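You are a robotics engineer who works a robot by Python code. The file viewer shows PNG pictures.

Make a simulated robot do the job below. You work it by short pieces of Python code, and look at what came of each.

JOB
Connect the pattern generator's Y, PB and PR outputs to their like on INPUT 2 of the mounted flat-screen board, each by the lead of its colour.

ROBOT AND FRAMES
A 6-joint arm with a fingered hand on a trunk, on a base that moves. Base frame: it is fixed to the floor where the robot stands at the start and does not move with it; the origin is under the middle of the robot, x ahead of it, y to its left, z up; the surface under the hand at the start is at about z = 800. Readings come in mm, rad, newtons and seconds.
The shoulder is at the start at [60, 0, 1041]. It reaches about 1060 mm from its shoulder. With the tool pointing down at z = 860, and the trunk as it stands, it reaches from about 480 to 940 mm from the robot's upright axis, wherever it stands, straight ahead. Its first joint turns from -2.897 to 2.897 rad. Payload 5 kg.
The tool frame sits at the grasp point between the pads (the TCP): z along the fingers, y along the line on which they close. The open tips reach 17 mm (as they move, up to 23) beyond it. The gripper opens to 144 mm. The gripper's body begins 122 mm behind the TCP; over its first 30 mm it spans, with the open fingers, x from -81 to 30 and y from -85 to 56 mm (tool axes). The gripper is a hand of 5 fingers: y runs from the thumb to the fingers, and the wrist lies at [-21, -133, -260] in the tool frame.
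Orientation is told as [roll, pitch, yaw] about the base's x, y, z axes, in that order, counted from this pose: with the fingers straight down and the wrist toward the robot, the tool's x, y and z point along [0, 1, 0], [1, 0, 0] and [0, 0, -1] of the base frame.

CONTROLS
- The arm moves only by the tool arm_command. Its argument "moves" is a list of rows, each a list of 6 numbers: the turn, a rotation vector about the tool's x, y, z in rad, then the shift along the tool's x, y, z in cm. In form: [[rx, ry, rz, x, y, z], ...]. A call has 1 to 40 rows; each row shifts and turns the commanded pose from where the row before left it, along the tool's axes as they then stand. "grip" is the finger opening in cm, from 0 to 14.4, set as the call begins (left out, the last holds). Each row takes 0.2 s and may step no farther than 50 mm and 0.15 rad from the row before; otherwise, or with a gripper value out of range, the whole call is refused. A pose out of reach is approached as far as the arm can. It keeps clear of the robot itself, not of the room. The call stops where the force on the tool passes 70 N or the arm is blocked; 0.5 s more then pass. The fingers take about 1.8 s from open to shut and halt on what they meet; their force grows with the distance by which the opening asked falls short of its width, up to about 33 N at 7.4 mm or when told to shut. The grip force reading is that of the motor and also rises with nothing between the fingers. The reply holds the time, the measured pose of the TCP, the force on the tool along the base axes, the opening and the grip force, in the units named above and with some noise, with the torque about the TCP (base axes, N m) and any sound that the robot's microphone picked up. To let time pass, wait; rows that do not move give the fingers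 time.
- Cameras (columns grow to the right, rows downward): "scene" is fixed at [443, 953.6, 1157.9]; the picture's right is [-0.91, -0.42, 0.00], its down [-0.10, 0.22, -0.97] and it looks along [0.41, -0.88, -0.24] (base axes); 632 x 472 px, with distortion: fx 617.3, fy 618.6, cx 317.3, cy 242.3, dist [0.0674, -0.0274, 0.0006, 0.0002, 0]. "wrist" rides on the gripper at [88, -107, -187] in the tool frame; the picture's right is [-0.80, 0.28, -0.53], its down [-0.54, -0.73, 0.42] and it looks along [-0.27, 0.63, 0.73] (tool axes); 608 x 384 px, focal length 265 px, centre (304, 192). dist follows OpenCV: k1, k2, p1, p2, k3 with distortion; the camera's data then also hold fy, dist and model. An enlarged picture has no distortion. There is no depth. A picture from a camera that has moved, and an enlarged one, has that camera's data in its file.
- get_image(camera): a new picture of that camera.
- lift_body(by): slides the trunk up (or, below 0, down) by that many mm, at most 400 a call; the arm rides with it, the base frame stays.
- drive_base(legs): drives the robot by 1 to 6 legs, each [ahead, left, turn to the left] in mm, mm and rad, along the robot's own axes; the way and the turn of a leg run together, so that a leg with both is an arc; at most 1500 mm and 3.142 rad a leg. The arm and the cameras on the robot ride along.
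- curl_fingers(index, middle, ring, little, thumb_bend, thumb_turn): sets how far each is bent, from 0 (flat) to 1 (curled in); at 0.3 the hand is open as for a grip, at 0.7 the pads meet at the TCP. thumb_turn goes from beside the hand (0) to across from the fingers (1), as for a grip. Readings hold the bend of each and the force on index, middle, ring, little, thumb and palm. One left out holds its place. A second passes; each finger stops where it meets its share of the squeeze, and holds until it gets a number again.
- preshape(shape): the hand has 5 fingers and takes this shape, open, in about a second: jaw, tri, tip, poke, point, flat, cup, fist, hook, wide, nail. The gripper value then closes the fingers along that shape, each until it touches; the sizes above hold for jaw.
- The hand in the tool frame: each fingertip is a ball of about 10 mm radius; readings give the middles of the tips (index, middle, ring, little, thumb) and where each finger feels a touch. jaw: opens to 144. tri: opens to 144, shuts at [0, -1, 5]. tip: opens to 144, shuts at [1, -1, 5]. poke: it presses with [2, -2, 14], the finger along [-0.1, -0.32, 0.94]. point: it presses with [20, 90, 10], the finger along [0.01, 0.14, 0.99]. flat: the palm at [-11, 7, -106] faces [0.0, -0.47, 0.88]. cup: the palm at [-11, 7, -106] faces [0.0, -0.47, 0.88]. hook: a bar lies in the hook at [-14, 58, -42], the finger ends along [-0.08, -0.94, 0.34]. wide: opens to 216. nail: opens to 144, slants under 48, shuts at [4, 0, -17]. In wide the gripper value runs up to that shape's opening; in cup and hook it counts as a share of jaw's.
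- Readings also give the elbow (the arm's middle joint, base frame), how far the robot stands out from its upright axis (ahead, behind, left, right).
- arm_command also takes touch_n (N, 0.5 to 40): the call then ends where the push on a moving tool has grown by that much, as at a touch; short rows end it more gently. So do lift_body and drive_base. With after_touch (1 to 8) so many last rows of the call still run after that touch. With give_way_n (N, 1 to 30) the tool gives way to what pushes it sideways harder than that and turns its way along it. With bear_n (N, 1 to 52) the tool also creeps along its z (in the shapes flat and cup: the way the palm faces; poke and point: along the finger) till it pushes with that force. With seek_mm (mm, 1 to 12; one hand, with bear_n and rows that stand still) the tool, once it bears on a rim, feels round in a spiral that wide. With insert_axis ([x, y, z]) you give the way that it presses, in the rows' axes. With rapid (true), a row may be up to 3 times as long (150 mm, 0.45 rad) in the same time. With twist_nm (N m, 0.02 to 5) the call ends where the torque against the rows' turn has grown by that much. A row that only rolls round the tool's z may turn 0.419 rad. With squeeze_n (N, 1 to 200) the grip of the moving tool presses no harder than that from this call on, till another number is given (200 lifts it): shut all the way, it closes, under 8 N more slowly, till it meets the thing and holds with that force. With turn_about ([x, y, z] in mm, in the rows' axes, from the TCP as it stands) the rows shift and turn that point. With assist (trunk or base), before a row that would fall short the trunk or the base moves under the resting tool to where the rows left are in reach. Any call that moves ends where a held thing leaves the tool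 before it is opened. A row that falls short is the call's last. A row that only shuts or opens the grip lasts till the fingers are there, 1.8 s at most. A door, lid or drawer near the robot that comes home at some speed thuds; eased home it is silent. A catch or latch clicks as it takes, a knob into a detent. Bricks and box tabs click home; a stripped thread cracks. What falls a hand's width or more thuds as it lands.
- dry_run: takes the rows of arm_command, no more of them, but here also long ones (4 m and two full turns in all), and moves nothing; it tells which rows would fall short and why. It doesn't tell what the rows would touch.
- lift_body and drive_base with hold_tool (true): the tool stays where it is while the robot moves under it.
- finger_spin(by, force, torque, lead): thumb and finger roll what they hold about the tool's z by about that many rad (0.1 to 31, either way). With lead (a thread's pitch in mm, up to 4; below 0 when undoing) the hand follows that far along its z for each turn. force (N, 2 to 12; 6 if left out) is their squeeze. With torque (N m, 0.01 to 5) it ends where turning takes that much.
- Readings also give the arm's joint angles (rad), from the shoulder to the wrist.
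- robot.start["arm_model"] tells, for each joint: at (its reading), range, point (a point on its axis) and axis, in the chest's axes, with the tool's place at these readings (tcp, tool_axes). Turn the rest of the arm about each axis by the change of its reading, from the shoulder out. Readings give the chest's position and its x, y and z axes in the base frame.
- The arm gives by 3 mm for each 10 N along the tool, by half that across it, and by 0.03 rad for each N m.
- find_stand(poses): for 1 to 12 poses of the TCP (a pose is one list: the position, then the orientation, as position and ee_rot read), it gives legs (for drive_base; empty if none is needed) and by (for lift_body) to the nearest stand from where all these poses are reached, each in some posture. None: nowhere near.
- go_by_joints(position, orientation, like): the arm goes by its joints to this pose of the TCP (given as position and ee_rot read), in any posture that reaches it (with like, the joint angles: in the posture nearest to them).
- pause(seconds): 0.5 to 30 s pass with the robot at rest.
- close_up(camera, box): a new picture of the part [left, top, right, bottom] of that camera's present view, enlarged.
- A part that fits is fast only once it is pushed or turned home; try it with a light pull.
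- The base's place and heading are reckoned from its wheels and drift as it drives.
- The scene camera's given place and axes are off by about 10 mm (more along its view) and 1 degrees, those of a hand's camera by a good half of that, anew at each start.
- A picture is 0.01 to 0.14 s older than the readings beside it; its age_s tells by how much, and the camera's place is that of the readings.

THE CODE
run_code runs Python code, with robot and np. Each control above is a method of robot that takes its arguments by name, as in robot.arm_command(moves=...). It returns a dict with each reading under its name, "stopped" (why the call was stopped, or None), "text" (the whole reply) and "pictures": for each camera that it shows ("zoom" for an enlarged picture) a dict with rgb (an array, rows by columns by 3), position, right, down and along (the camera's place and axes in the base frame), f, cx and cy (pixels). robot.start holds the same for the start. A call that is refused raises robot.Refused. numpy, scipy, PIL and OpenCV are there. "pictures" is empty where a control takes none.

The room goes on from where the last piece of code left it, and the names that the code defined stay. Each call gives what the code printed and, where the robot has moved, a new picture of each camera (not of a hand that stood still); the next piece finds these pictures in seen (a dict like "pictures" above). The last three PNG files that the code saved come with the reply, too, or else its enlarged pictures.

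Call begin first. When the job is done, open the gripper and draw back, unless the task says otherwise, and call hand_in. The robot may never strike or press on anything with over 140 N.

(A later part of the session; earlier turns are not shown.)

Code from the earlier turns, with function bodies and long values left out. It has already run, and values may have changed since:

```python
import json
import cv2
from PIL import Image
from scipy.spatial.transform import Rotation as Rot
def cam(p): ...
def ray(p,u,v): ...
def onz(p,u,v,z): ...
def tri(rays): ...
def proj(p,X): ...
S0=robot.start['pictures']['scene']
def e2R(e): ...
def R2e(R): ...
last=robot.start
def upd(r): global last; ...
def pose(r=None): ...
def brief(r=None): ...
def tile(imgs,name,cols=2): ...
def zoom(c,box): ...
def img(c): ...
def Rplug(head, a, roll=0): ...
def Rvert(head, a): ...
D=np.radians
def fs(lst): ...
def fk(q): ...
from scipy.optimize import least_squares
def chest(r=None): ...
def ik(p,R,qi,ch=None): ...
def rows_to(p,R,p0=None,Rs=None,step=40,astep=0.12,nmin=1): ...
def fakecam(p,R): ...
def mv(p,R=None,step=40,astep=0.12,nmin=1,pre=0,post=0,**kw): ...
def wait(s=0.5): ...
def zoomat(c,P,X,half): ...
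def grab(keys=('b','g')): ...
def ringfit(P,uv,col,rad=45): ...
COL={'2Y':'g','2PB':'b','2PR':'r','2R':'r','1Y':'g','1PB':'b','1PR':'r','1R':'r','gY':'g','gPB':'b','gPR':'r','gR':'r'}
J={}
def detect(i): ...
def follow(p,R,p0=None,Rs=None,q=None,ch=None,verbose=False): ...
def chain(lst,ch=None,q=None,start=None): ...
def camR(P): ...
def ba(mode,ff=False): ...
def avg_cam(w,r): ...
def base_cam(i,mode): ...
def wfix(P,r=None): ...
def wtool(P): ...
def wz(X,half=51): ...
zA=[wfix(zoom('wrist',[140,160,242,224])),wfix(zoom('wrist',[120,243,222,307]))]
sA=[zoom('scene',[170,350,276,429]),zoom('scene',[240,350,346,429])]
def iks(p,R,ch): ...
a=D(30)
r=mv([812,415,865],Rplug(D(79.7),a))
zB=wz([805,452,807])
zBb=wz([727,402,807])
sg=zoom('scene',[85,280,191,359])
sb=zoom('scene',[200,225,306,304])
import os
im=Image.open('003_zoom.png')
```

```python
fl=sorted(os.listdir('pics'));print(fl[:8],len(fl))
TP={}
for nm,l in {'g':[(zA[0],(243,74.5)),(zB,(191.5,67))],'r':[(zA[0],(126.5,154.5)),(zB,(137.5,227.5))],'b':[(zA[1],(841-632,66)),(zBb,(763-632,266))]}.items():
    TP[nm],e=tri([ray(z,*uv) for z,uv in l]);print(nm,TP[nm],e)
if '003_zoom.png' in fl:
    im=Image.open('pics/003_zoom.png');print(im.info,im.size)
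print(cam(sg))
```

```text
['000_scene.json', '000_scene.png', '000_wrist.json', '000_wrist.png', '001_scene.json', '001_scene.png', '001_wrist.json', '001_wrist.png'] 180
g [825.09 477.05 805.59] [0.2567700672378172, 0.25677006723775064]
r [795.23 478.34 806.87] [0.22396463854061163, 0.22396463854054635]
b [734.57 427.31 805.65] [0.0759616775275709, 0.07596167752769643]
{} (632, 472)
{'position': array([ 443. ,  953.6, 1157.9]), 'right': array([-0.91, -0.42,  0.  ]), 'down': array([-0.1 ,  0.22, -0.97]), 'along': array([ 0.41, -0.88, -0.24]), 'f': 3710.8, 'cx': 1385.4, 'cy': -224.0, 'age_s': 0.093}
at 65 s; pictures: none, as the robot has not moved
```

```python
jz=json.load(open('pics/003_zoom.json'));print(jz)
z3=dict(cam(sg));z3.update(f=jz['f'],cx=jz['cx'],cy=jz['cy']);z3['rgb']=np.array(Image.open('pics/003_zoom.png').convert('RGB'))
SO=[]
for n,uv in {'gY':(56,338),'gPB':(200,282),'gPR':(335,228),'gR':(579,132)}.items():
    f=ringfit(sg,uv,COL[n]);print(n,f);SO.append((cam(sg),J[n],f[:2],1))
for n,uv in {'2Y':(173,200),'2PB':(219,184),'2PR':(263,168),'2R':(348,138),'1Y':(263,220),'1PB':(309,203),'1PR':(353,187),'1R':(436,156)}.items():
    f=ringfit(z3,uv,COL[n],rad=25);print(n,f);SO.append((cam(z3),J[n],f[:2] if f else uv,1))
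SO+=[(cam(sA[0]),TP['g'],(69,756-472),.7),(cam(sA[0]),TP['r'],(197.5,795-472),.7),(cam(sA[1]),TP['b'],(848-632,731-472),.7)]
def sfix(P,x=None):
    x=SD if x is None else x
    Rc=camR(S0)@Rot.from_rotvec(x[3:6]).as_matrix()
    Q=dict(P);Q.update(position=S0['position']+x[:3],right=Rc[:,0],down=Rc[:,1],along=Rc[:,2]);return Q
def fs_(x):
    out=[]
    for P,X,uv,w_ in SO:
        Q=sfix(P,x);out+=list((proj(Q,X)-uv)/Q['f']*((X-Q['position'])@Q['along'])*w_/0.3)
    return np.r_[out,x[:3]/20,x[3:]/0.03]
s=least_squares(fs_,np.zeros(6));SD=s.x.copy();print(SD[:3],np.degrees(SD[3:]));print((s.fun[:-6]*0.3).reshape(-1,2).T)
def sz(X,half=53): return sfix(zoomat('scene',sfix(S0),X,half))
```

```text
{'position': [443.0, 953.6, 1157.9], 'right': [-0.9068, -0.4215, 0.0], 'down': [-0.1011, 0.2175, -0.9708], 'along': [0.4092, -0.8804, -0.2399], 'f': 2522.7, 'cx': 518.6, 'cy': 123.3, 'age_s': 0.092}
gY (55.43272018432617, 338.9769592285156, 56.880462646484375, 73.6155014038086)
gPB (200.19114685058594, 281.7823486328125, 53.2315559387207, 70.19966125488281)
gPR (335.0173645019531, 228.38565063476562, 50.266937255859375, 67.28337860107422)
gR (578.844482421875, 131.9181671142578, 44.44285202026367, 62.37400817871094)
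2Y (174.23020935058594, 199.97621154785156, 11.473954200744629, 36.1409912109375)
2PB (220.06968688964844, 183.61746215820312, 11.569747924804688, 36.153953552246094)
2PR (264.49267578125, 168.04161071777344, 11.217253684997559, 35.081390380859375)
2R (347.59930419921875, 138.51300048828125, 10.27253532409668, 33.74628829956055)
1Y (265.38519287109375, 220.89895629882812, 12.283231735229492, 37.28458023071289)
1PB (310.69183349609375, 203.74978637695312, 12.074577331542969, 36.96134948730469)
1PR (354.2774353027344, 187.37428283691406, 11.84852123260498, 35.70716094970703)
1R (436.1986999511719, 156.47402954101562, 10.522698402404785, 35.411827087402344)
[-6.52 10.23 -9.83] [-1.68  0.2   0.45]
[[-0.03 -0.01  0.16  0.26  0.03 -0.06 -0.22 -0.31  0.29  0.21 -0.01 -0.01 -0.47  0.01  0.02]
 [ 0.14  0.26  0.01 -0.59 -0.12  0.2   0.25  0.25 -0.14 -0.2  -0.24  0.06  0.41 -0.54  0.34]]
at 65 s; pictures: none, as the robot has not moved
```

```python
from scipy.ndimage import map_coordinates
PM=dict(sp=13.,sc=18.,sb=40.,st=44.,se=52.,rp=1.8,rc=5.,rb=6.25,rt=4.6,re=3.3)
def projN(P,X):
    d=np.atleast_2d(X)-P['position'];z=d@P['along']
    return np.c_[P['cx']+P['f']*(d@P['right'])/z,P['cy']+P['f']*(d@P['down'])/z]
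def cscore(P,col):
    im=P['rgb'].astype(float);r_,g_,b_=im[...,0],im[...,1],im[...,2]
    sc={'g':(g_-np.maximum(r_,b_)),'b':(b_-np.maximum(r_,g_)),'r':(r_-np.maximum(g_,b_))}[col]/(im.max(2)+25)
    return cv2.GaussianBlur(sc,(0,0),0.7)
def sil(P,tip,d,s,r,sg_):
    X=tip-d*s;v=X-P['position'];v=v-(v@d)*d;L=np.linalg.norm(v);v/=L;n=np.cross(d,v)
    return X+r*(sg_*n*np.sqrt(1-(r/L)**2)-v*r/L)
def mpts(P,tip,d,M):
    pts=[];out=[]
    for sg_ in (1,-1):
        for s_ in np.linspace(M['sc']+1.5,M['sb']-1.5,14):
            pts.append(sil(P,tip,d,s_,M['rb'],sg_));out.append(sil(P,tip,d,s_,M['rb']+1,sg_))
        for t in np.linspace(.15,.85,4):
            s_=M['st']+t*(M['se']-M['st']);r_=M['rt']+t*(M['re']-M['rt'])
            pts.append(sil(P,tip,d,s_,r_,sg_));out.append(sil(P,tip,d,s_,r_+1,sg_))
        for t in (.35,.65):
            s_=M['sb']+t*(M['st']-M['sb']);r_=M['rb']+t*(M['rt']-M['rb'])
            pts.append(sil(P,tip,d,s_,r_,sg_));out.append(sil(P,tip,d,s_,r_+1,sg_))
    X=tip-d*M['sc'];v=P['position']-X;c_=v@d/np.linalg.norm(v);v=v-(v@d)*d;v/=np.linalg.norm(v);n=np.cross(d,v)
    rr=M['rc'] if (P.get('front') if 'front' in P else c_>0) else M['rb']
    for t in np.linspace(-.9,.9,9):
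        Y=X+rr*(np.cos(t)*v+np.sin(t)*n);pts.append(Y);out.append(Y+d)
    return np.array(pts),np.array(out)
def draw(P,tip,d,M=None,pts=None):
    M=M or PM;im=P['rgb'].copy()
    prof=[(0,.5),(1.5,M['rp']),(M['sp'],M['rp']),(M['sp'],M['rc']),(M['sc'],M['rc']),(M['sc'],M['rb']),(M['sb'],M['rb']),(M['st'],M['rt']),(M['se'],M['re'])]
    for sg_ in (1,-1):
        uv=projN(P,np.array([sil(P,tip,d,s_,r_,sg_) for s_,r_ in prof]))-0.5
        cv2.polylines(im,[(uv*16).astype(np.int32)],False,(255,255,0),1,cv2.LINE_AA,4)
    if pts is not None:
        for u,v in pts: cv2.circle(im,(int(u),int(v)),1,(255,0,255),-1)
    return im
def unit(v): v=np.array(v,float);return v/np.linalg.norm(v)
def fitplug(Ps,col,tip,d,free=(),prior=None,clicks=(),rng=(2.5,1.5,0.8,0.5,0.4),M=None):
    M=dict(M or PM);SC=[cscore(P,col) for P in Ps];tip=np.array(tip,float);d=unit(d)
    for w_ in rng:
        E=[]
        for P,sc in zip(Ps,SC):
            P['front']=bool((P['position']-tip+d*M['sc'])@d>0)
            A_,B_=mpts(P,tip,d,M);ua,ub=projN(P,A_),projN(P,B_)
            k=P['f']/((tip-d*30-P['position'])@P['along'])
            n=ub-ua;n/=np.linalg.norm(n,axis=1)[:,None];ts=np.arange(-w_*k-2,w_*k+2,0.25)
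            lev=np.percentile(sc[sc>0.15],50) if (sc>0.15).sum()>20 else 1
            for j in range(len(ua)):
                c=ua[j]+ts[:,None]*n[j]
                if c.min()<1 or c[:,0].max()>sc.shape[1]-1 or c[:,1].max()>sc.shape[0]-1: continue
                v=map_coordinates(sc,[c[:,1]-.5,c[:,0]-.5],order=1)
                th=lev*0.42;ix=np.where((v[:-1]>=th)&(v[1:]<th))[0]
                if len(ix)==0: continue
                i=ix[np.argmin(np.abs(ts[ix]))];E.append((P,j,c[i],n[j],k))
        e1=unit(np.cross(d,[.3,.5,.8]));e2=np.cross(d,e1);c0=tip-d*30
        def un(x):
            dd=unit(d+x[3]*e1+x[4]*e2);MM=dict(M)
            for i,kk in enumerate(free): MM[kk]=M[kk]+x[5+i]
            return c0+x[:3]+dd*30,dd,MM
        def f(x):
            t_,dd,MM=un(x);U={id(P):projN(P,mpts(P,t_,dd,MM)[0]) for P in Ps}
            o=[(U[id(P)][j]-c)@n/k/0.12 for P,j,c,n,k in E]
            for P,s_,uv in clicks:
                X=t_-dd*s_;o+=list((projN(P,X)[0]-uv)/P['f']*((X-P['position'])@P['along'])/0.08)
            if prior: o+=list(prior(t_,dd))
            return np.r_[o,x[:3]/20,x[3:5]/0.5,x[5:]/3]
        s=least_squares(f,np.zeros(5+len(free)),loss='cauchy',f_scale=max(1,w_*2))
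        tip,d,M=un(s.x)
    inl=np.abs(s.fun[:len(E)])<2
    ims=[draw(P,tip,d,M,[e[2] for e,o in zip(E,inl) if e[0] is P and o]) for P in Ps]
    return tip,d,M,ims,[int(sum(o for e,o in zip(E,inl) if e[0] is P)) for P in Ps]
def hd(d): return np.degrees([np.arctan2(d[1],d[0]),np.arcsin(d[2])])
sA=[sfix(z) for z in sA]
d0=np.array([np.cos(D(79.7)),np.sin(D(79.7)),0])
t,d,M,ims,n=fitplug([zA[0],zB,sA[0]],'r',TP['r'],d0,free=('sc','sb','st','rb','rt','re'),clicks=[(zA[0],0,(126.5,154.5)),(zB,0,(137.5,227.5))])
print(t,hd(d),M,n);tile(ims,'a.png')
```

```text
[795.78 478.42 805.67] [80.08  0.02] {'sp': 13.0, 'sc': np.float64(19.541414426129613), 'sb': np.float64(14.49957357921671), 'st': np.float64(22.95884364440522), 'se': 52.0, 'rp': 1.8, 'rc': 5.0, 'rb': np.float64(5.686586632041011), 'rt': np.float64(6.364149409935393), 're': np.float64(3.1182665893523316)} [11, 22, 24]
at 65 s; pictures: a.png
```

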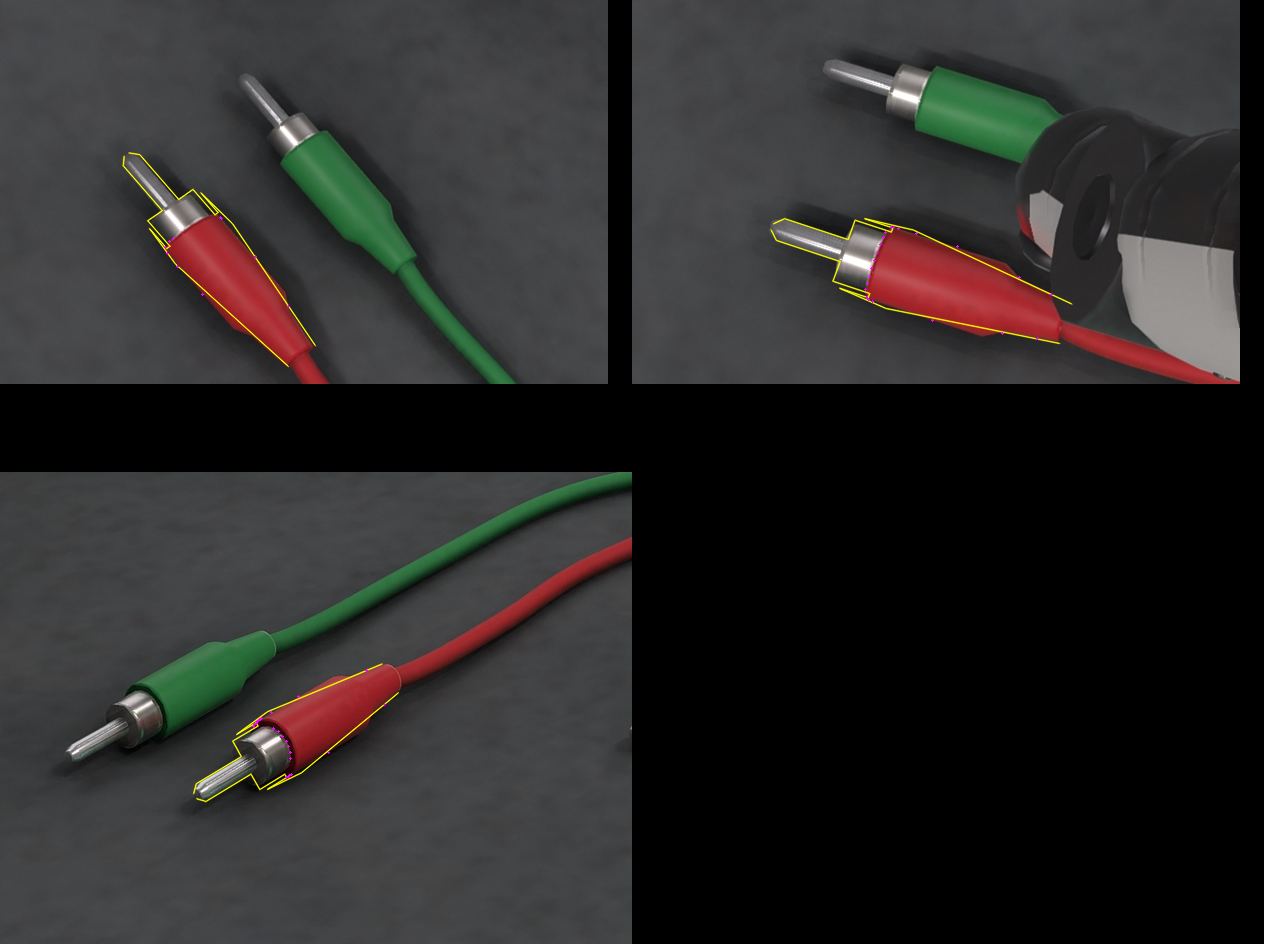

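```python
def station(P,tip,d,uv):
    o,r=ray(P,*uv);X,_=tri([(o,r),(tip,d)]);w_=np.cross(r,d);return (tip-X)@d,abs((o-tip)@w_)/np.linalg.norm(w_)
for uv in [(137.5,227.5),(222,226),(205,277),(255,228),(236,297),(379,264),(352,336),(391,279),(373,332),(428,340),(160,225),(155,245)]: print(uv,np.array(station(zB,t,d,uv)))
PM=dict(sp=14.,sc=19.7,sb=40.,st=43.,se=52.,rp=1.7,rc=4.5,rb=6.,rt=4.4,re=3.0)
PL={}
for c,Ps,cl in [('r',[zA[0],zB,sA[0]],[]),('g',[zA[0],zB,sA[0]],[]),('b',[zA[1],zBb,sA[1]],[])]:
    t,d,M,ims,n=fitplug(Ps,c,TP[c],d0 if c!='b' else [np.cos(D(74)),np.sin(D(74)),0],free=('rb','rt','re'))
    print(c,t,hd(d),{k:round(float(M[k]),2) for k in ('rb','rt','re')},n);PL[c+'A']=(t,d)
    if c=='r': tile(ims,'a.png',cols=3)
```

```text
(137.5, 227.5) [-0.41  0.23]
(222, 226) [13.15  4.09]
(205, 277) [13.39  4.19]
(255, 228) [18.59  5.39]
(236, 297) [19.47  5.58]
(379, 264) [40.4   6.05]
(352, 336) [39.8   5.63]
(391, 279) [43.06  4.43]
(373, 332) [42.88  4.07]
(428, 340) [51.87  2.61]
(160, 225) [3.07 1.23]
(155, 245) [3.48 1.95]
r [795.5  478.56 805.96] [80.25  0.16] {'rb': 5.8, 'rt': 4.29, 're': 2.92} [22, 31, 46]
g [825.07 476.82 805.85] [79.49 -0.21] {'rb': 5.74, 'rt': 4.37, 're': 2.94} [29, 21, 47]
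b [734.3  427.25 805.88] [74.18 -0.33] {'rb': 5.93, 'rt': 4.19, 're': 3.12} [49, 9, 39]
at 65 s; pictures: a.png
```

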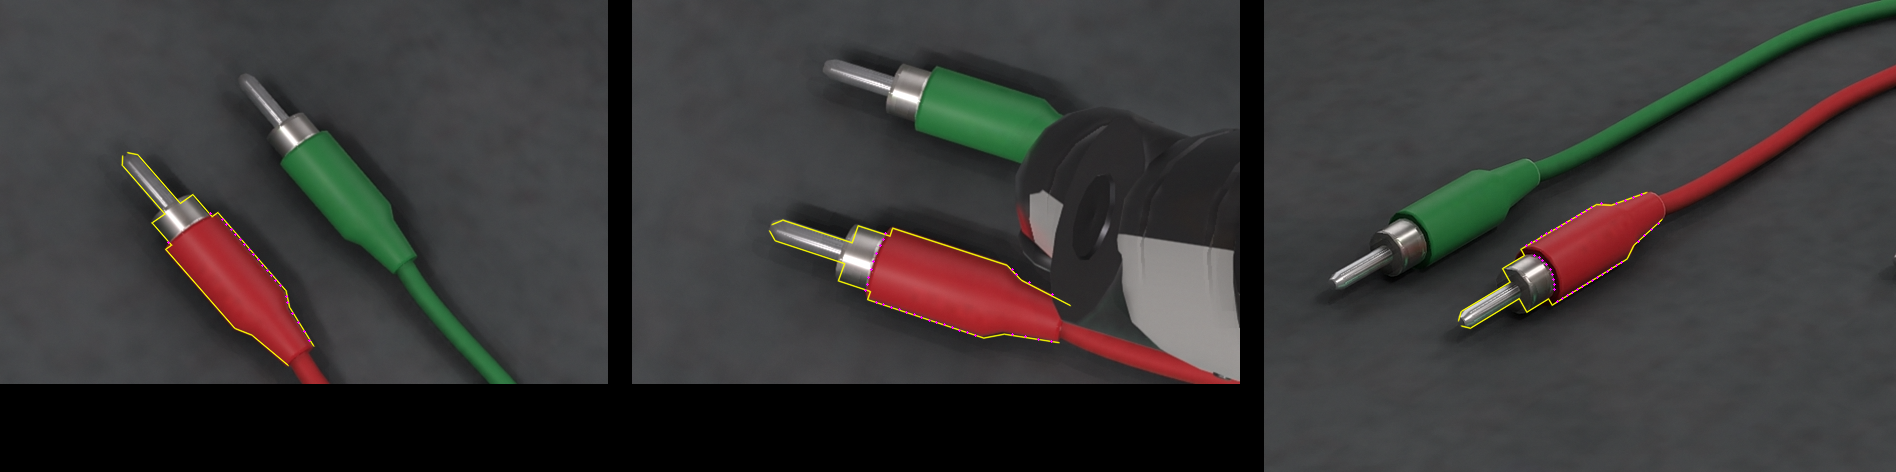

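```python
PM.update(rb=5.8,rt=4.3,re=2.95,rc=4.2,rp=1.6,sc=19.6)
def tips(r=None):
    r=r or last;p,R=pose(r);F=np.array(r['fingertips']);return p+R@F[0],p+R@F[4]
ims=[]
for g in [2.0,1.0]:
    r=upd(robot.arm_command(moves=[[0]*6],grip=g));wait(0.5);print(last['finger_gap'],last['fingertips'][0],last['fingertips'][4],*tips())
    m=np.mean(tips(),0);z1=sz(m);z2=wz(m)
    for z in (z1,z2):
        im=z['rgb'].copy()
        for X in tips():
            u,v=proj(z,X);cv2.circle(im,(int(u),int(v)),int(10*z['f']/((X-z['position'])@z['along'])),(255,255,0),1)
        ims.append(im)
tile(ims,'a.png')
```

```text
20.6 [0.7, 19.1, 5.1] [-0.4, -21.5, 4.1] [831.54 414.16 860.07] [791.35 420.04 860.51]
8.9 [1.0, 15.7, 6.1] [-0.2, -15.7, 5.0] [828.33 415.62 859.36] [797.16 419.71 859.81]
at 69 s; pictures: scene, wrist, a.png
```

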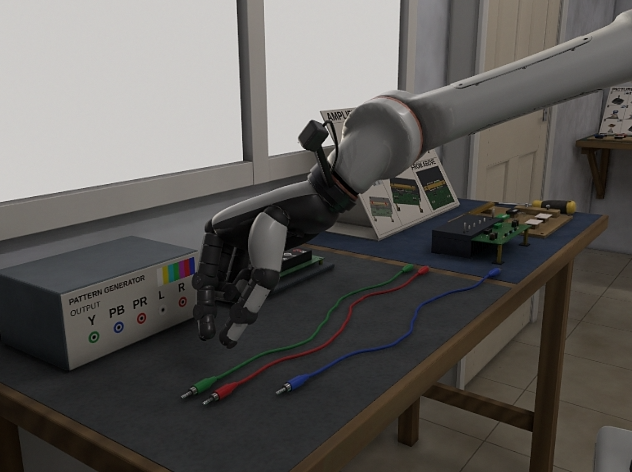

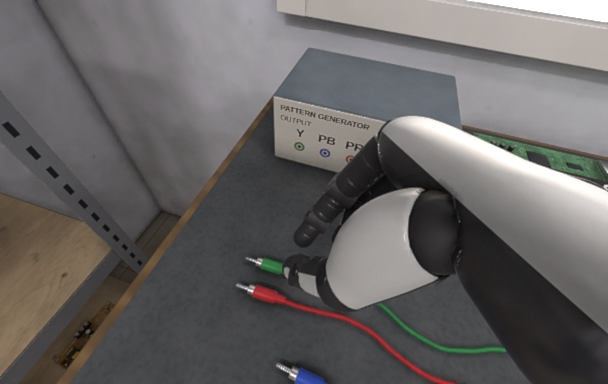

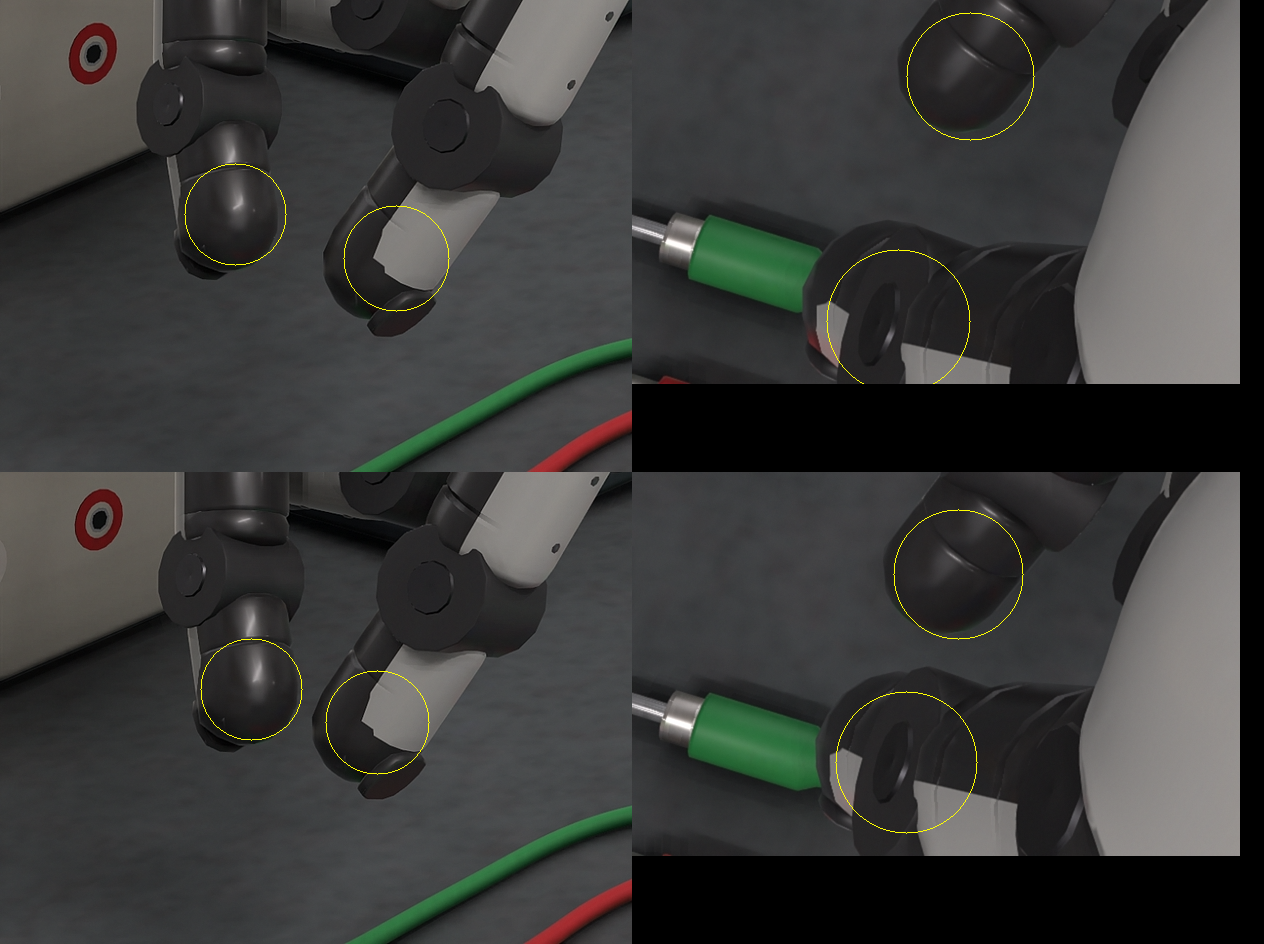

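```python
MID=np.array([0.3,0,5.])
def fine(p,R,n=2,tol=0.35,**kw):
    r=mv(p,R,**kw)
    for i in range(n):
        if r['stopped']: break
        pp,RR=pose()
        if np.linalg.norm(pp-p)<tol: break
        r=mv(p,RR,post=1)
    return r
def pickpose(t,d,a,s_=32,lat=0,z=810):
    h=np.arctan2(d[1],d[0]);R=Rplug(h,a);m=t-d*s_+R[:,1]*lat;m[2]=z
    return m-R@MID,R
upd(robot.arm_command(moves=[[0]*6],grip=2.0))
t,d=PL['gA'];p,R=pickpose(t,d,a,32,5,826)
fine(p+[0,0,15],R);fine(p,R,step=10);brief();print(p,*tips())
m=np.mean(tips(),0)-[0,0,8];z1=sz(m);z2=wz(m);tile([z1['rgb'],z2['rgb']],'a.png')
```

```text
t 73.6 stop None pos [823.3, 441.4, 831.1] rot [0.525, -0.003, -0.189] F [0.2, -0.3, 0.4] T [-0.04, 0.02, 0.01] gap 19.6 gf 0.0 ff [0.0, 0.0, 0.0, 0.0, 0.0, 0.0]
[823.65 441.73 830.18] [842.48 441.01 826.2 ] [802.66 447.87 827.16]
at 74 s; pictures: scene, wrist, a.png
```

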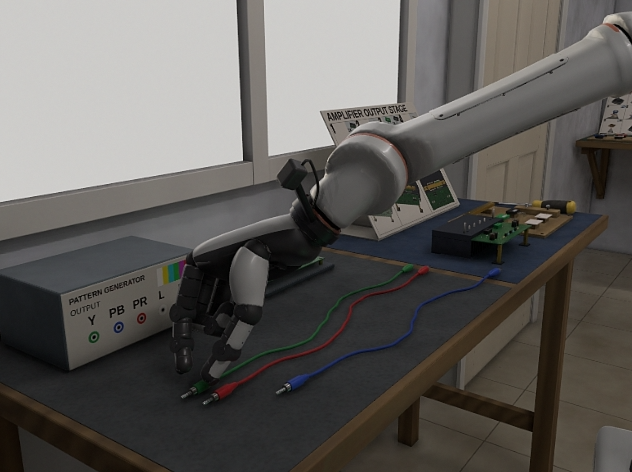

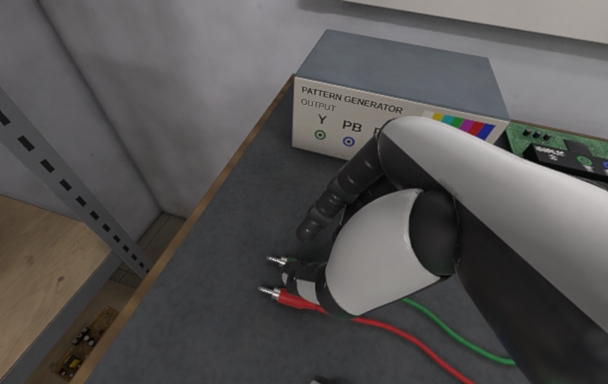

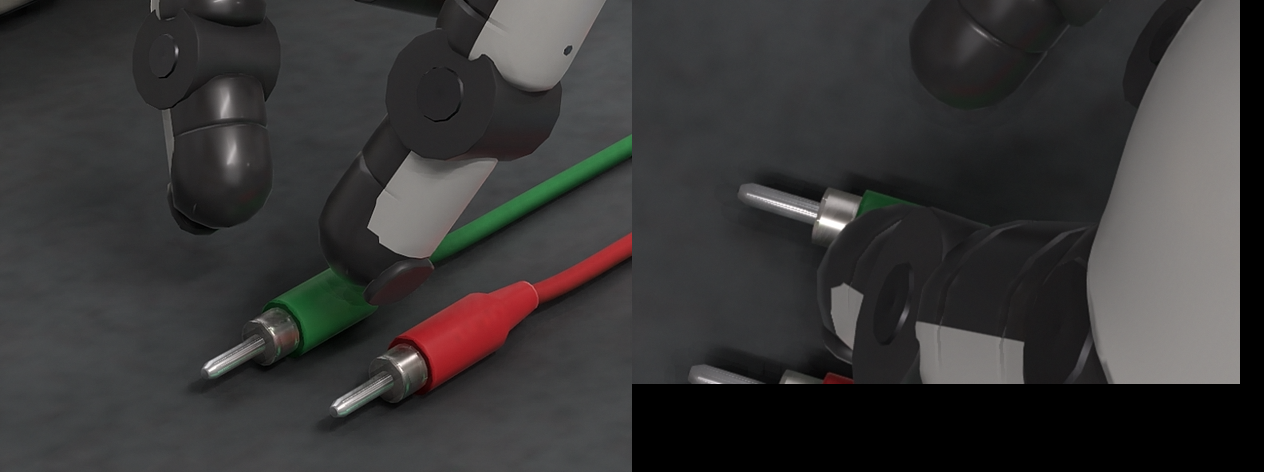

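```python
p,R=pose()
r=mv(p+[0,0,-10],R,step=3,touch_n=4);brief()
if not r['stopped']:
    r=mv(pose()[0]+[0,0,-8],R,step=0.8,touch_n=3);brief()
wait(0.5);brief();print(*tips())
m=np.mean(tips(),0);z1=sz(m);z2=wz(m);tile([z1['rgb'],z2['rgb']],'a.png')
```

```text
t 74.9 stop None pos [822.1, 441.4, 819.4] rot [0.525, -0.003, -0.189] F [0.4, -0.9, 1.0] T [-0.01, 0.0, -0.05] gap 19.6 gf 0.0 ff [0.1, 0.0, 0.0, 0.1, 0.0, 0.0]
STOPPED stopped in row 5: the force on the tool changed by as much as was asked; the commanded pose now lies on the row's line, as far along as the tool got
t 76.5 stop stopped in row 5: the force on the tool changed by as much as was asked; the commanded pose now lies on the row's line, as far along as the tool got pos [822.2, 442.0, 819.7] rot [0.525, -0.001, -0.189] F [-0.5, -0.4, 0.6] T [0.01, -0.02, 0.03] gap 19.6 gf 0.0 ff [0.1, 0.0, 0.0, 0.0, 0.4, 0.0]
t 77.0 stop None pos [822.2, 442.0, 819.7] rot [0.525, -0.003, -0.189] F [0.7, -0.7, 0.5] T [0.01, 0.01, 0.01] gap 19.6 gf 0.1 ff [0.0, 0.1, 0.1, 0.0, 0.3, 0.1]
[841.38 441.61 814.8 ] [801.56 448.47 815.76]
at 77 s; pictures: scene, wrist, a.png
```

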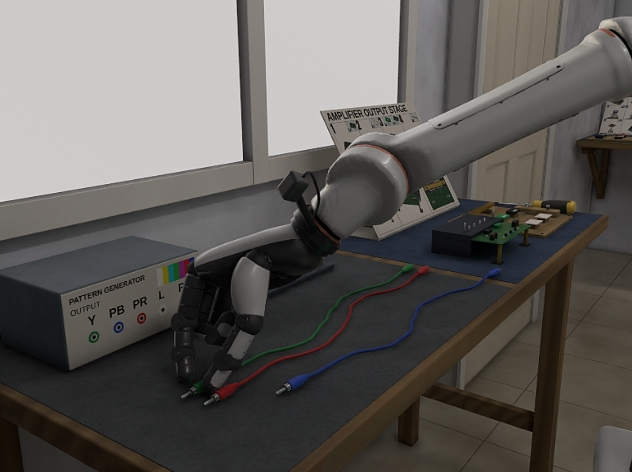

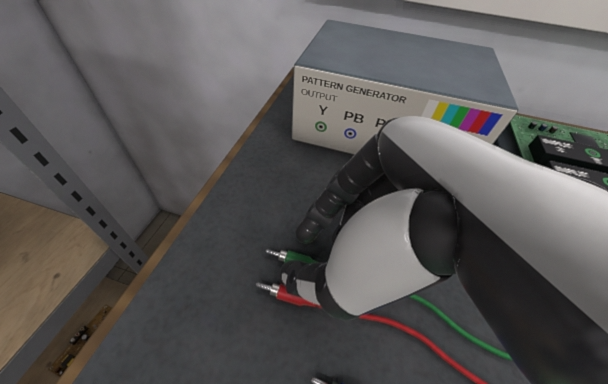

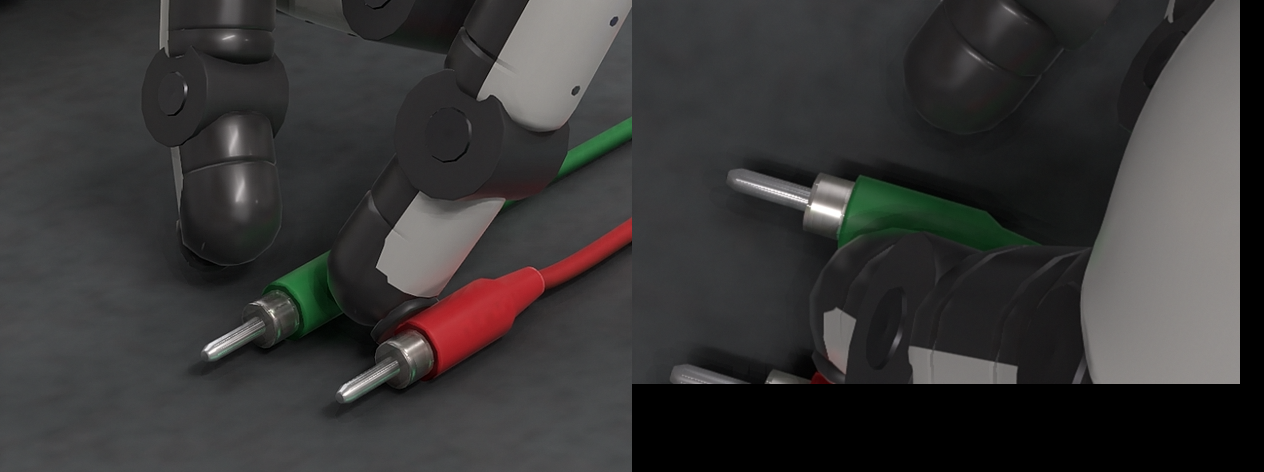

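```python
def look(m=None,name='a.png'):
    m=np.mean(tips(),0) if m is None else m
    z1=sz(m);z2=wz(m);tile([z1['rgb'],z2['rgb']],name);return z1,z2
def down_tool(): return list(map(float,pose()[1].T@np.array([0,0,-1.])))
r=upd(robot.arm_command(moves=[[0]*6]*10,grip=0,squeeze_n=8,bear_n=2.5,insert_axis=down_tool()));print(r['text']);print(*tips())
z1,z2=look()
```

```text
time_s: 79.9
position: [822.6, 442.3, 820.0]
ee_rot: [0.526, -0.003, -0.189]
wrist_force: [0.6, -0.1, 2.4]
mean force: [0.56, -0.3, 2.39]
torque: [0.01, -0.03, -0.05]
finger_gap: 1.5
grip_force: 5.3
shape: tip
bend: [0.7, 0.97, 0.99, 1.0, 0.71, 1.0]
finger forces: [3.9, 0.1, 0.1, 0.1, 3.1, 0.1]
fingertips: [[1.3, 8.0, 5.4], [-12.2, -4.5, -75.6], [-36.3, -9.1, -87.0], [-51.8, -9.7, -95.0], [0.5, -11.3, 4.0]]
touch: [[-1.4, 3.0, 10.3], -, -, -, [-0.9, -4.4, 8.9]]
joint angles: [-0.417, -0.017, 0.0, 2.037, -0.127, 0.358, 0.723]
elbow: [308.1, 163.5, 1176.2]
joints allow a turn about the tool's z of: [3.491, 0.0]
trunk travel left (down, up): [-231.0, 359.0]
robot x, y, heading: [217.9, 155.2, -0.0]
stands out: [651.0, 319.0, 319.0, 319.0]
chest position: [219.1, 152.5, 821.2]
chest axes: [[1.0, -0.0038, -0.0006], [0.0038, 1.0, -0.0008], [0.0006, 0.0008, 1.0]]
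[831.19 444.56 816.01] [811.97 446.82 816.76]
at 80 s; pictures: scene, wrist, a.png
```

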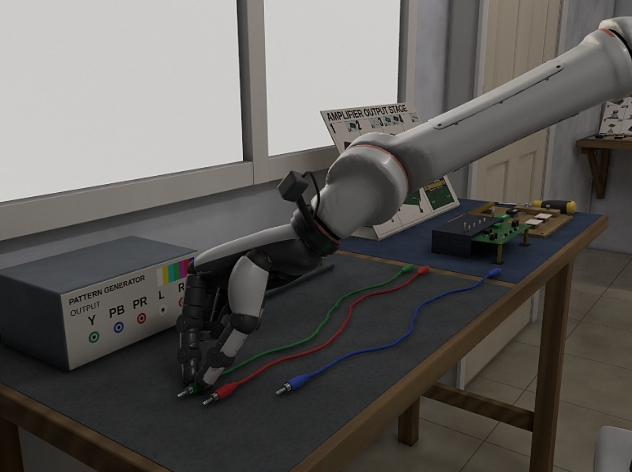

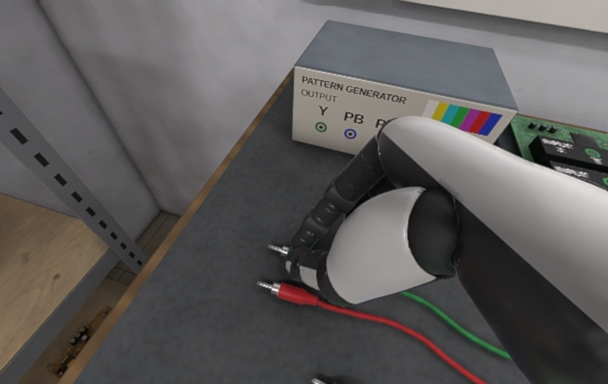

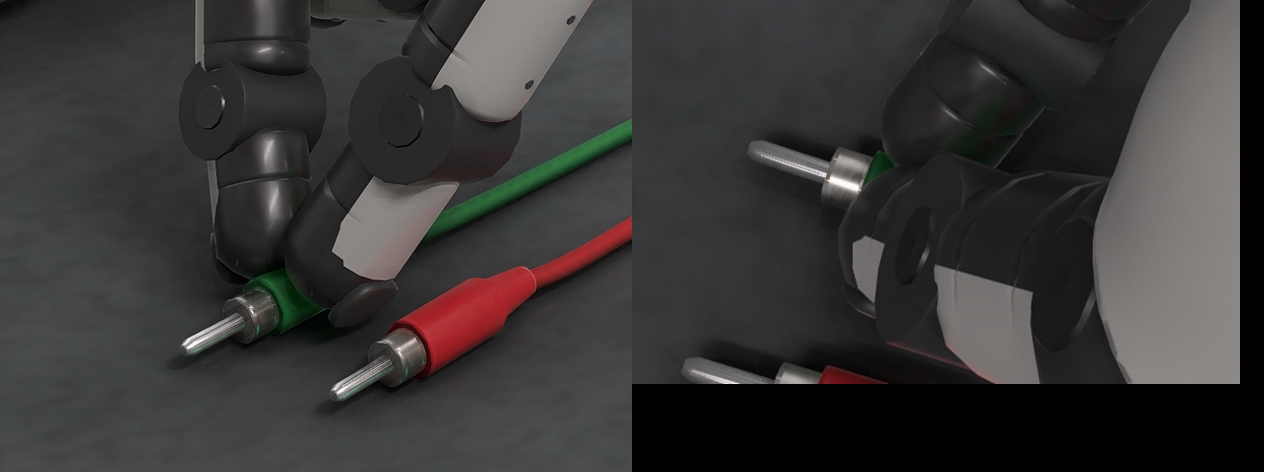

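```python
upd(robot.arm_command(moves=[[0]*6],grip=1.6))
p,R=pose();mv(p+[0,0,20],R,step=8)
def touchdown(maxd=20,tn=3,step=1.0):
    p,R=pose();r=upd(robot.arm_command(moves=rows_to(p+[0,0,-maxd],R,step=step),touch_n=tn));return r
upd(robot.arm_command(moves=[[0]*6],grip=1.2))
ims=[]
for aa in [30,15]:
    R=Rplug(D(79.5),D(aa));mv(np.array([868,455,836])-R@MID,R);mv(np.array([868,455,822])-R@MID,R,step=10)
    r=touchdown(16,3);brief();print(aa,*tips(),r.get('touch'))
    r=upd(robot.arm_command(moves=[[0]*6]*6,bear_n=4,insert_axis=down_tool()));brief();print(aa,*tips(),r.get('touch'))
    z1=sz(np.mean(tips(),0));ims.append(z1['rgb'])
    p,R=pose();mv(p+[0,0,20],R,step=8)
tile(ims,'a.png')
```

```text
t 87.7 stop stopped in row 12: the force on the tool changed by as much as was asked; the commanded pose now lies on the row's line, as far along as the tool got pos [867.0, 452.3, 817.4] rot [0.523, -0.002, -0.187] F [-0.2, -0.9, 1.4] T [-0.01, 0.02, 0.04] gap 10.3 gf 0.0 ff [0.0, 0.0, 0.0, 0.0, 0.9, 0.0]
30 [884.37 453.68 811.88] [849.75 457.94 814.32] [None, None, None, None, [-8.1, -18.7, 16.3]]
t 89.1 stop None pos [866.9, 452.2, 817.1] rot [0.525, 0.0, -0.19] F [-0.1, 1.7, 3.8] T [0.0, 0.07, -0.02] gap 10.7 gf 0.0 ff [0.0, 0.1, 0.1, 0.1, 4.0, 0.0]
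30 [884.27 453.54 811.56] [849.67 457.89 814.06] [None, None, None, None, [-8.8, -18.6, 15.8]]
t 94.1 stop stopped in row 9: the force on the tool changed by as much as was asked; the commanded pose now lies on the row's line, as far along as the tool got pos [868.4, 452.7, 818.2] rot [0.261, 0.001, -0.185] F [-0.1, -0.3, 1.2] T [0.0, 0.02, 0.01] gap 11.3 gf 0.1 ff [0.0, 0.0, 0.1, 0.0, 0.4, 0.1]
15 [885.46 452.55 811.63] [850.97 457.45 814.68] [None, None, None, None, [-7.8, -19.2, 16.0]]
t 95.7 stop None pos [868.1, 452.8, 818.1] rot [0.261, 0.001, -0.185] F [1.2, 0.2, 3.3] T [0.0, 0.03, 0.04] gap 11.1 gf 0.1 ff [0.4, 0.0, 0.1, 0.0, 3.0, 0.1]
15 [885.16 452.65 811.53] [850.67 457.55 814.58] [[-7.4, 16.9, 16.8], None, None, None, [-8.4, -19.0, 15.7]]
at 97 s; pictures: scene, wrist, a.png
```

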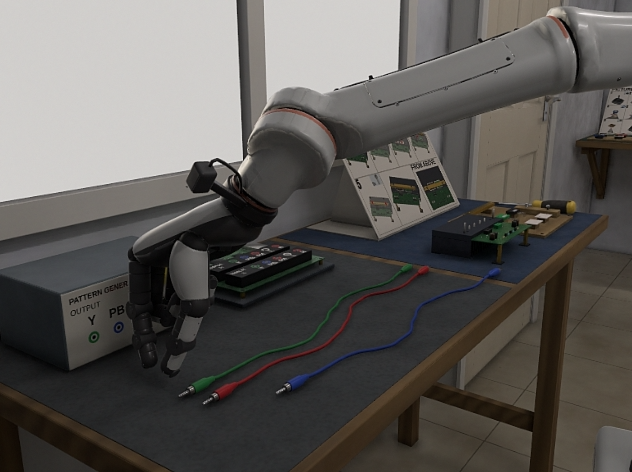

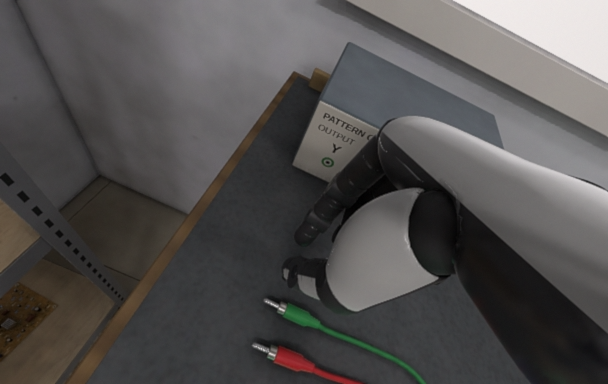

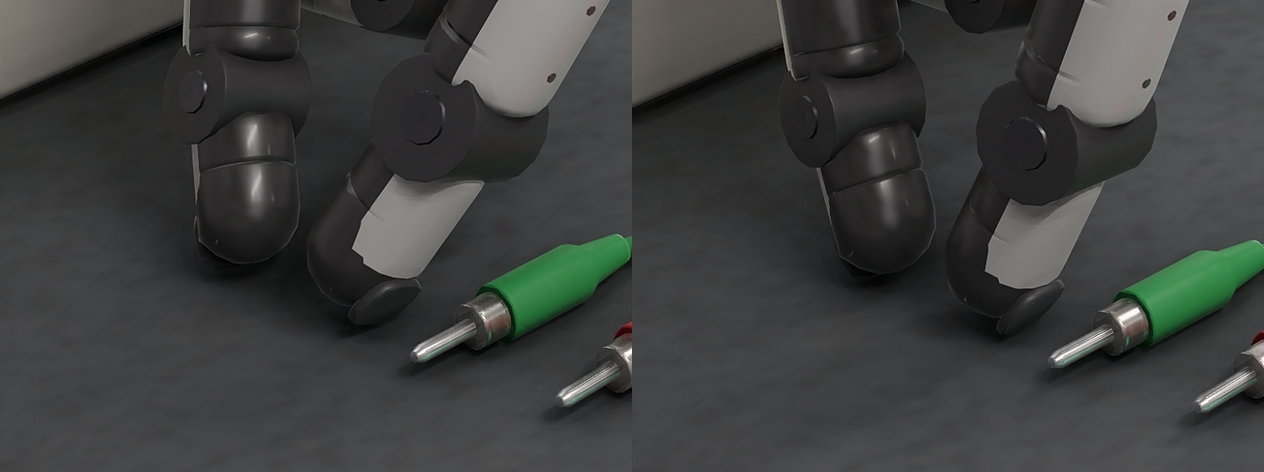

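```python
def locate(col,t,d,name='a.png',flat=True,rng=(5,3,1.5,0.8,0.5,0.4),use='sw'):
    m=t-d*26;Ps=[]
    if 's' in use: Ps.append(sz(m))
    if 'w' in use: Ps.append(wz(m))
    pr=(lambda t_,dd:[(t_[2]-805.9)/1.0,dd[2]/0.03]) if flat else None
    t,d,M,ims,n=fitplug(Ps,col,t,d,prior=pr,rng=rng)
    print(col,t,hd(d),n);tile(ims,name);return t,d
t,d=PL['gA'];t,d=locate('g',t+[4.5,-1,0],d);PL['gA']=(t,d)
```

```text
g [828.51 475.93 806.22] [77.81  0.05] [45, 49]
at 97 s; pictures: a.png
```

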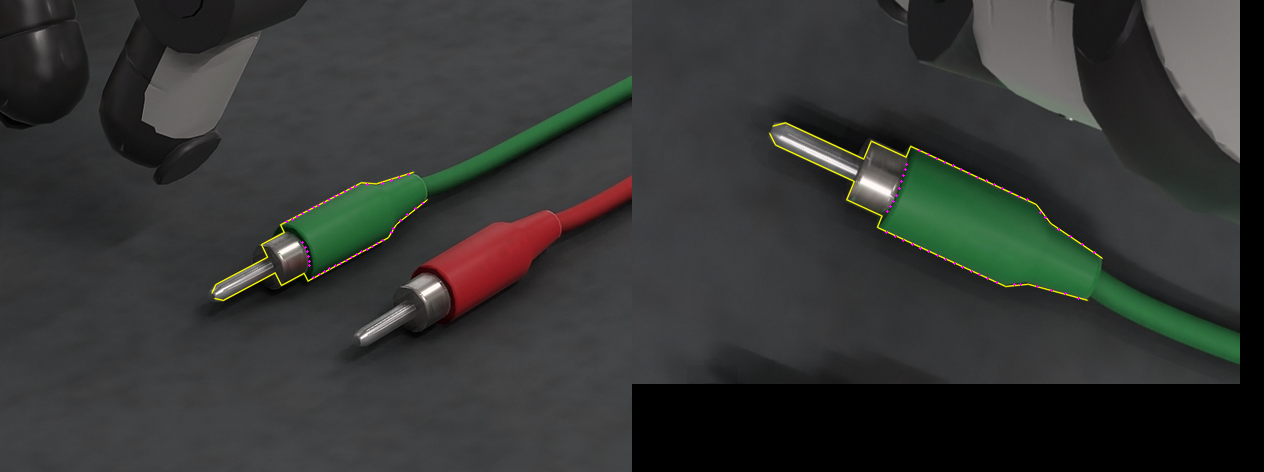

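```python
upd(robot.arm_command(moves=[[0]*6],grip=1.7))
MID=np.array([0.8,-0.3,5.3])
t,d=PL['gA'];p,R=pickpose(t,d,D(12),33,0.5,822)
mv(p+[0,0,15],R);fine(p,R,step=10);brief();print(p,*tips())
r=touchdown(14,3,0.8);brief();print(*tips(),r.get('touch'))
r=upd(robot.arm_command(moves=[[0]*6]*5,bear_n=3,insert_axis=down_tool()));brief();print(*tips(),r.get('touch'))
z1,z2=look()
```

```text
t 100.1 stop None pos [823.2, 441.3, 827.6] rot [0.207, -0.003, -0.209] F [0.3, -0.2, -0.1] T [0.0, 0.02, -0.01] gap 15.0 gf 0.0 ff [0.1, 0.0, 0.1, 0.0, 0.1, 0.0]
[821.92 441.66 827.02] [841.12 439.45 822.95] [803.54 446.37 823.33]
t 104.0 stop stopped in row 17: the force on the tool changed by as much as was asked; the commanded pose now lies on the row's line, as far along as the tool got pos [820.9, 438.8, 817.0] rot [0.209, -0.002, -0.211] F [0.3, -0.1, 0.4] T [0.02, 0.01, -0.04] gap 16.1 gf 0.1 ff [0.0, 0.0, 0.1, 0.0, 0.5, 0.0]
[838.81 436.92 812.33] [801.25 443.92 812.75] [None, None, None, None, [-6.3, -24.0, 15.7]]
t 105.5 stop None pos [821.5, 439.8, 818.1] rot [0.209, -0.002, -0.209] F [0.6, -0.8, 2.8] T [0.01, 0.07, -0.03] gap 19.2 gf 0.0 ff [0.1, 0.0, 0.0, 0.1, 3.4, 0.1]
[840.07 438.14 813.91] [801.84 444.88 813.85] [None, None, None, None, [-7.6, -22.7, 15.7]]
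at 105 s; pictures: scene, wrist, a.png
```

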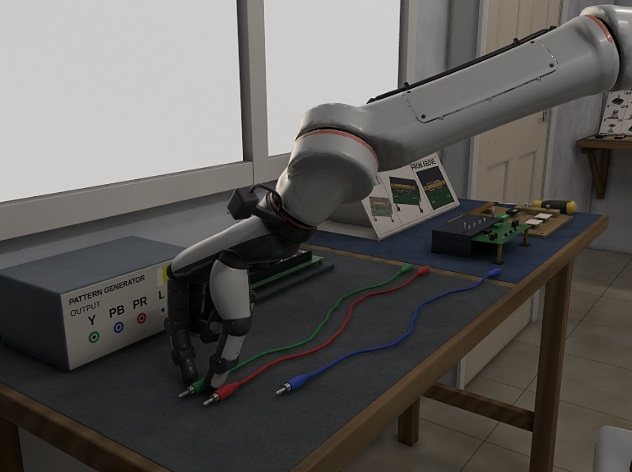

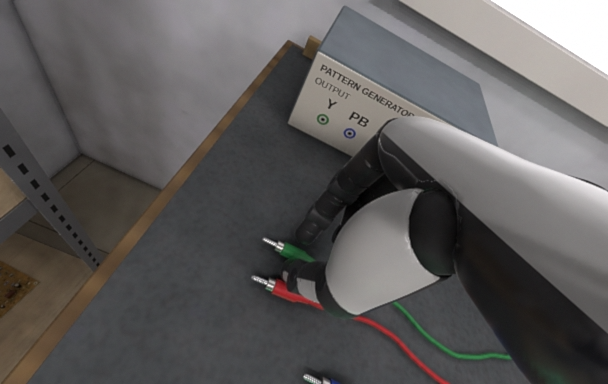

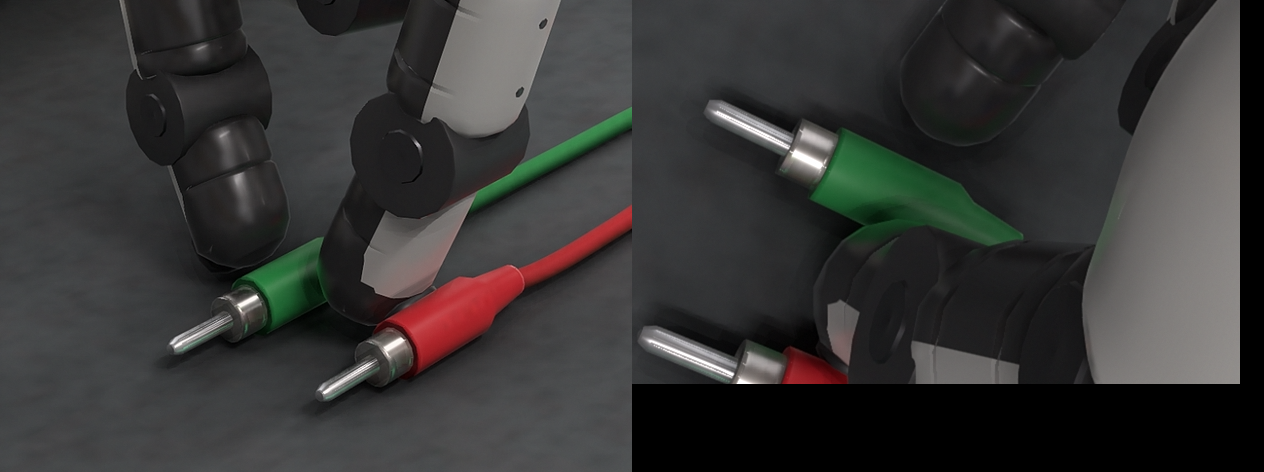

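```python
def grasp_info(r=None):
    r=r or last;print('gap',r['finger_gap'],'gf',r['grip_force'],'ff',r['finger forces'],'tips',r['fingertips'][0],r['fingertips'][4],'touch',r.get('touch'),'F',r.get('mean force',r['wrist_force']),'pos',r['position'])
r=upd(robot.arm_command(moves=[[0]*6]*10,grip=0,squeeze_n=8,bear_n=4,insert_axis=down_tool()));grasp_info()
z1,z2=look()
```

```text
gap 2.1 gf 5.0 ff [4.9, 0.1, 0.1, 0.0, 8.2, 0.0] tips [2.7, 9.7, 5.9] [-0.3, -13.7, 3.5] touch [[1.5, 2.5, 8.4], None, None, None, [-2.3, -7.6, 9.8]] F [-0.43, 0.26, 3.58] pos [821.3, 439.6, 818.2]
at 108 s; pictures: scene, wrist, a.png
```

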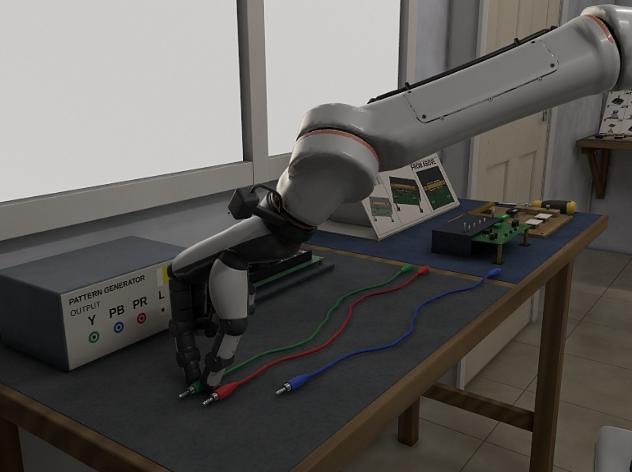

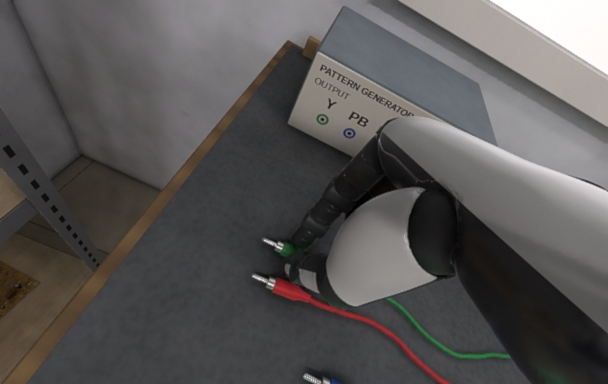

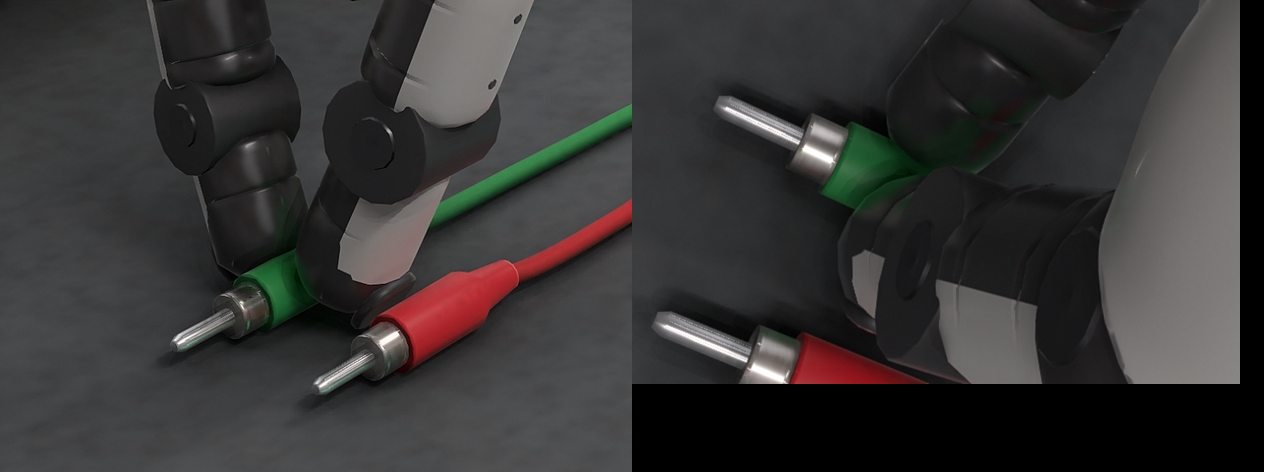

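```python
p,R=pose();r=mv(p+[0,0,12],R,step=3,post=2);grasp_info()
z1,z2=look()
```

```text
STOPPED stopped in row 6: the held thing left the tool; the commanded pose is now the measured one
gap 0.1 gf 8.2 ff [0.0, 0.0, 0.0, 0.0, 0.0, 0.1] tips [2.0, 6.8, 5.8] [0.1, -9.8, 4.5] touch None F [-0.68, -0.71, 0.34] pos [821.4, 439.6, 827.2]
at 110 s; pictures: scene, wrist, a.png
```

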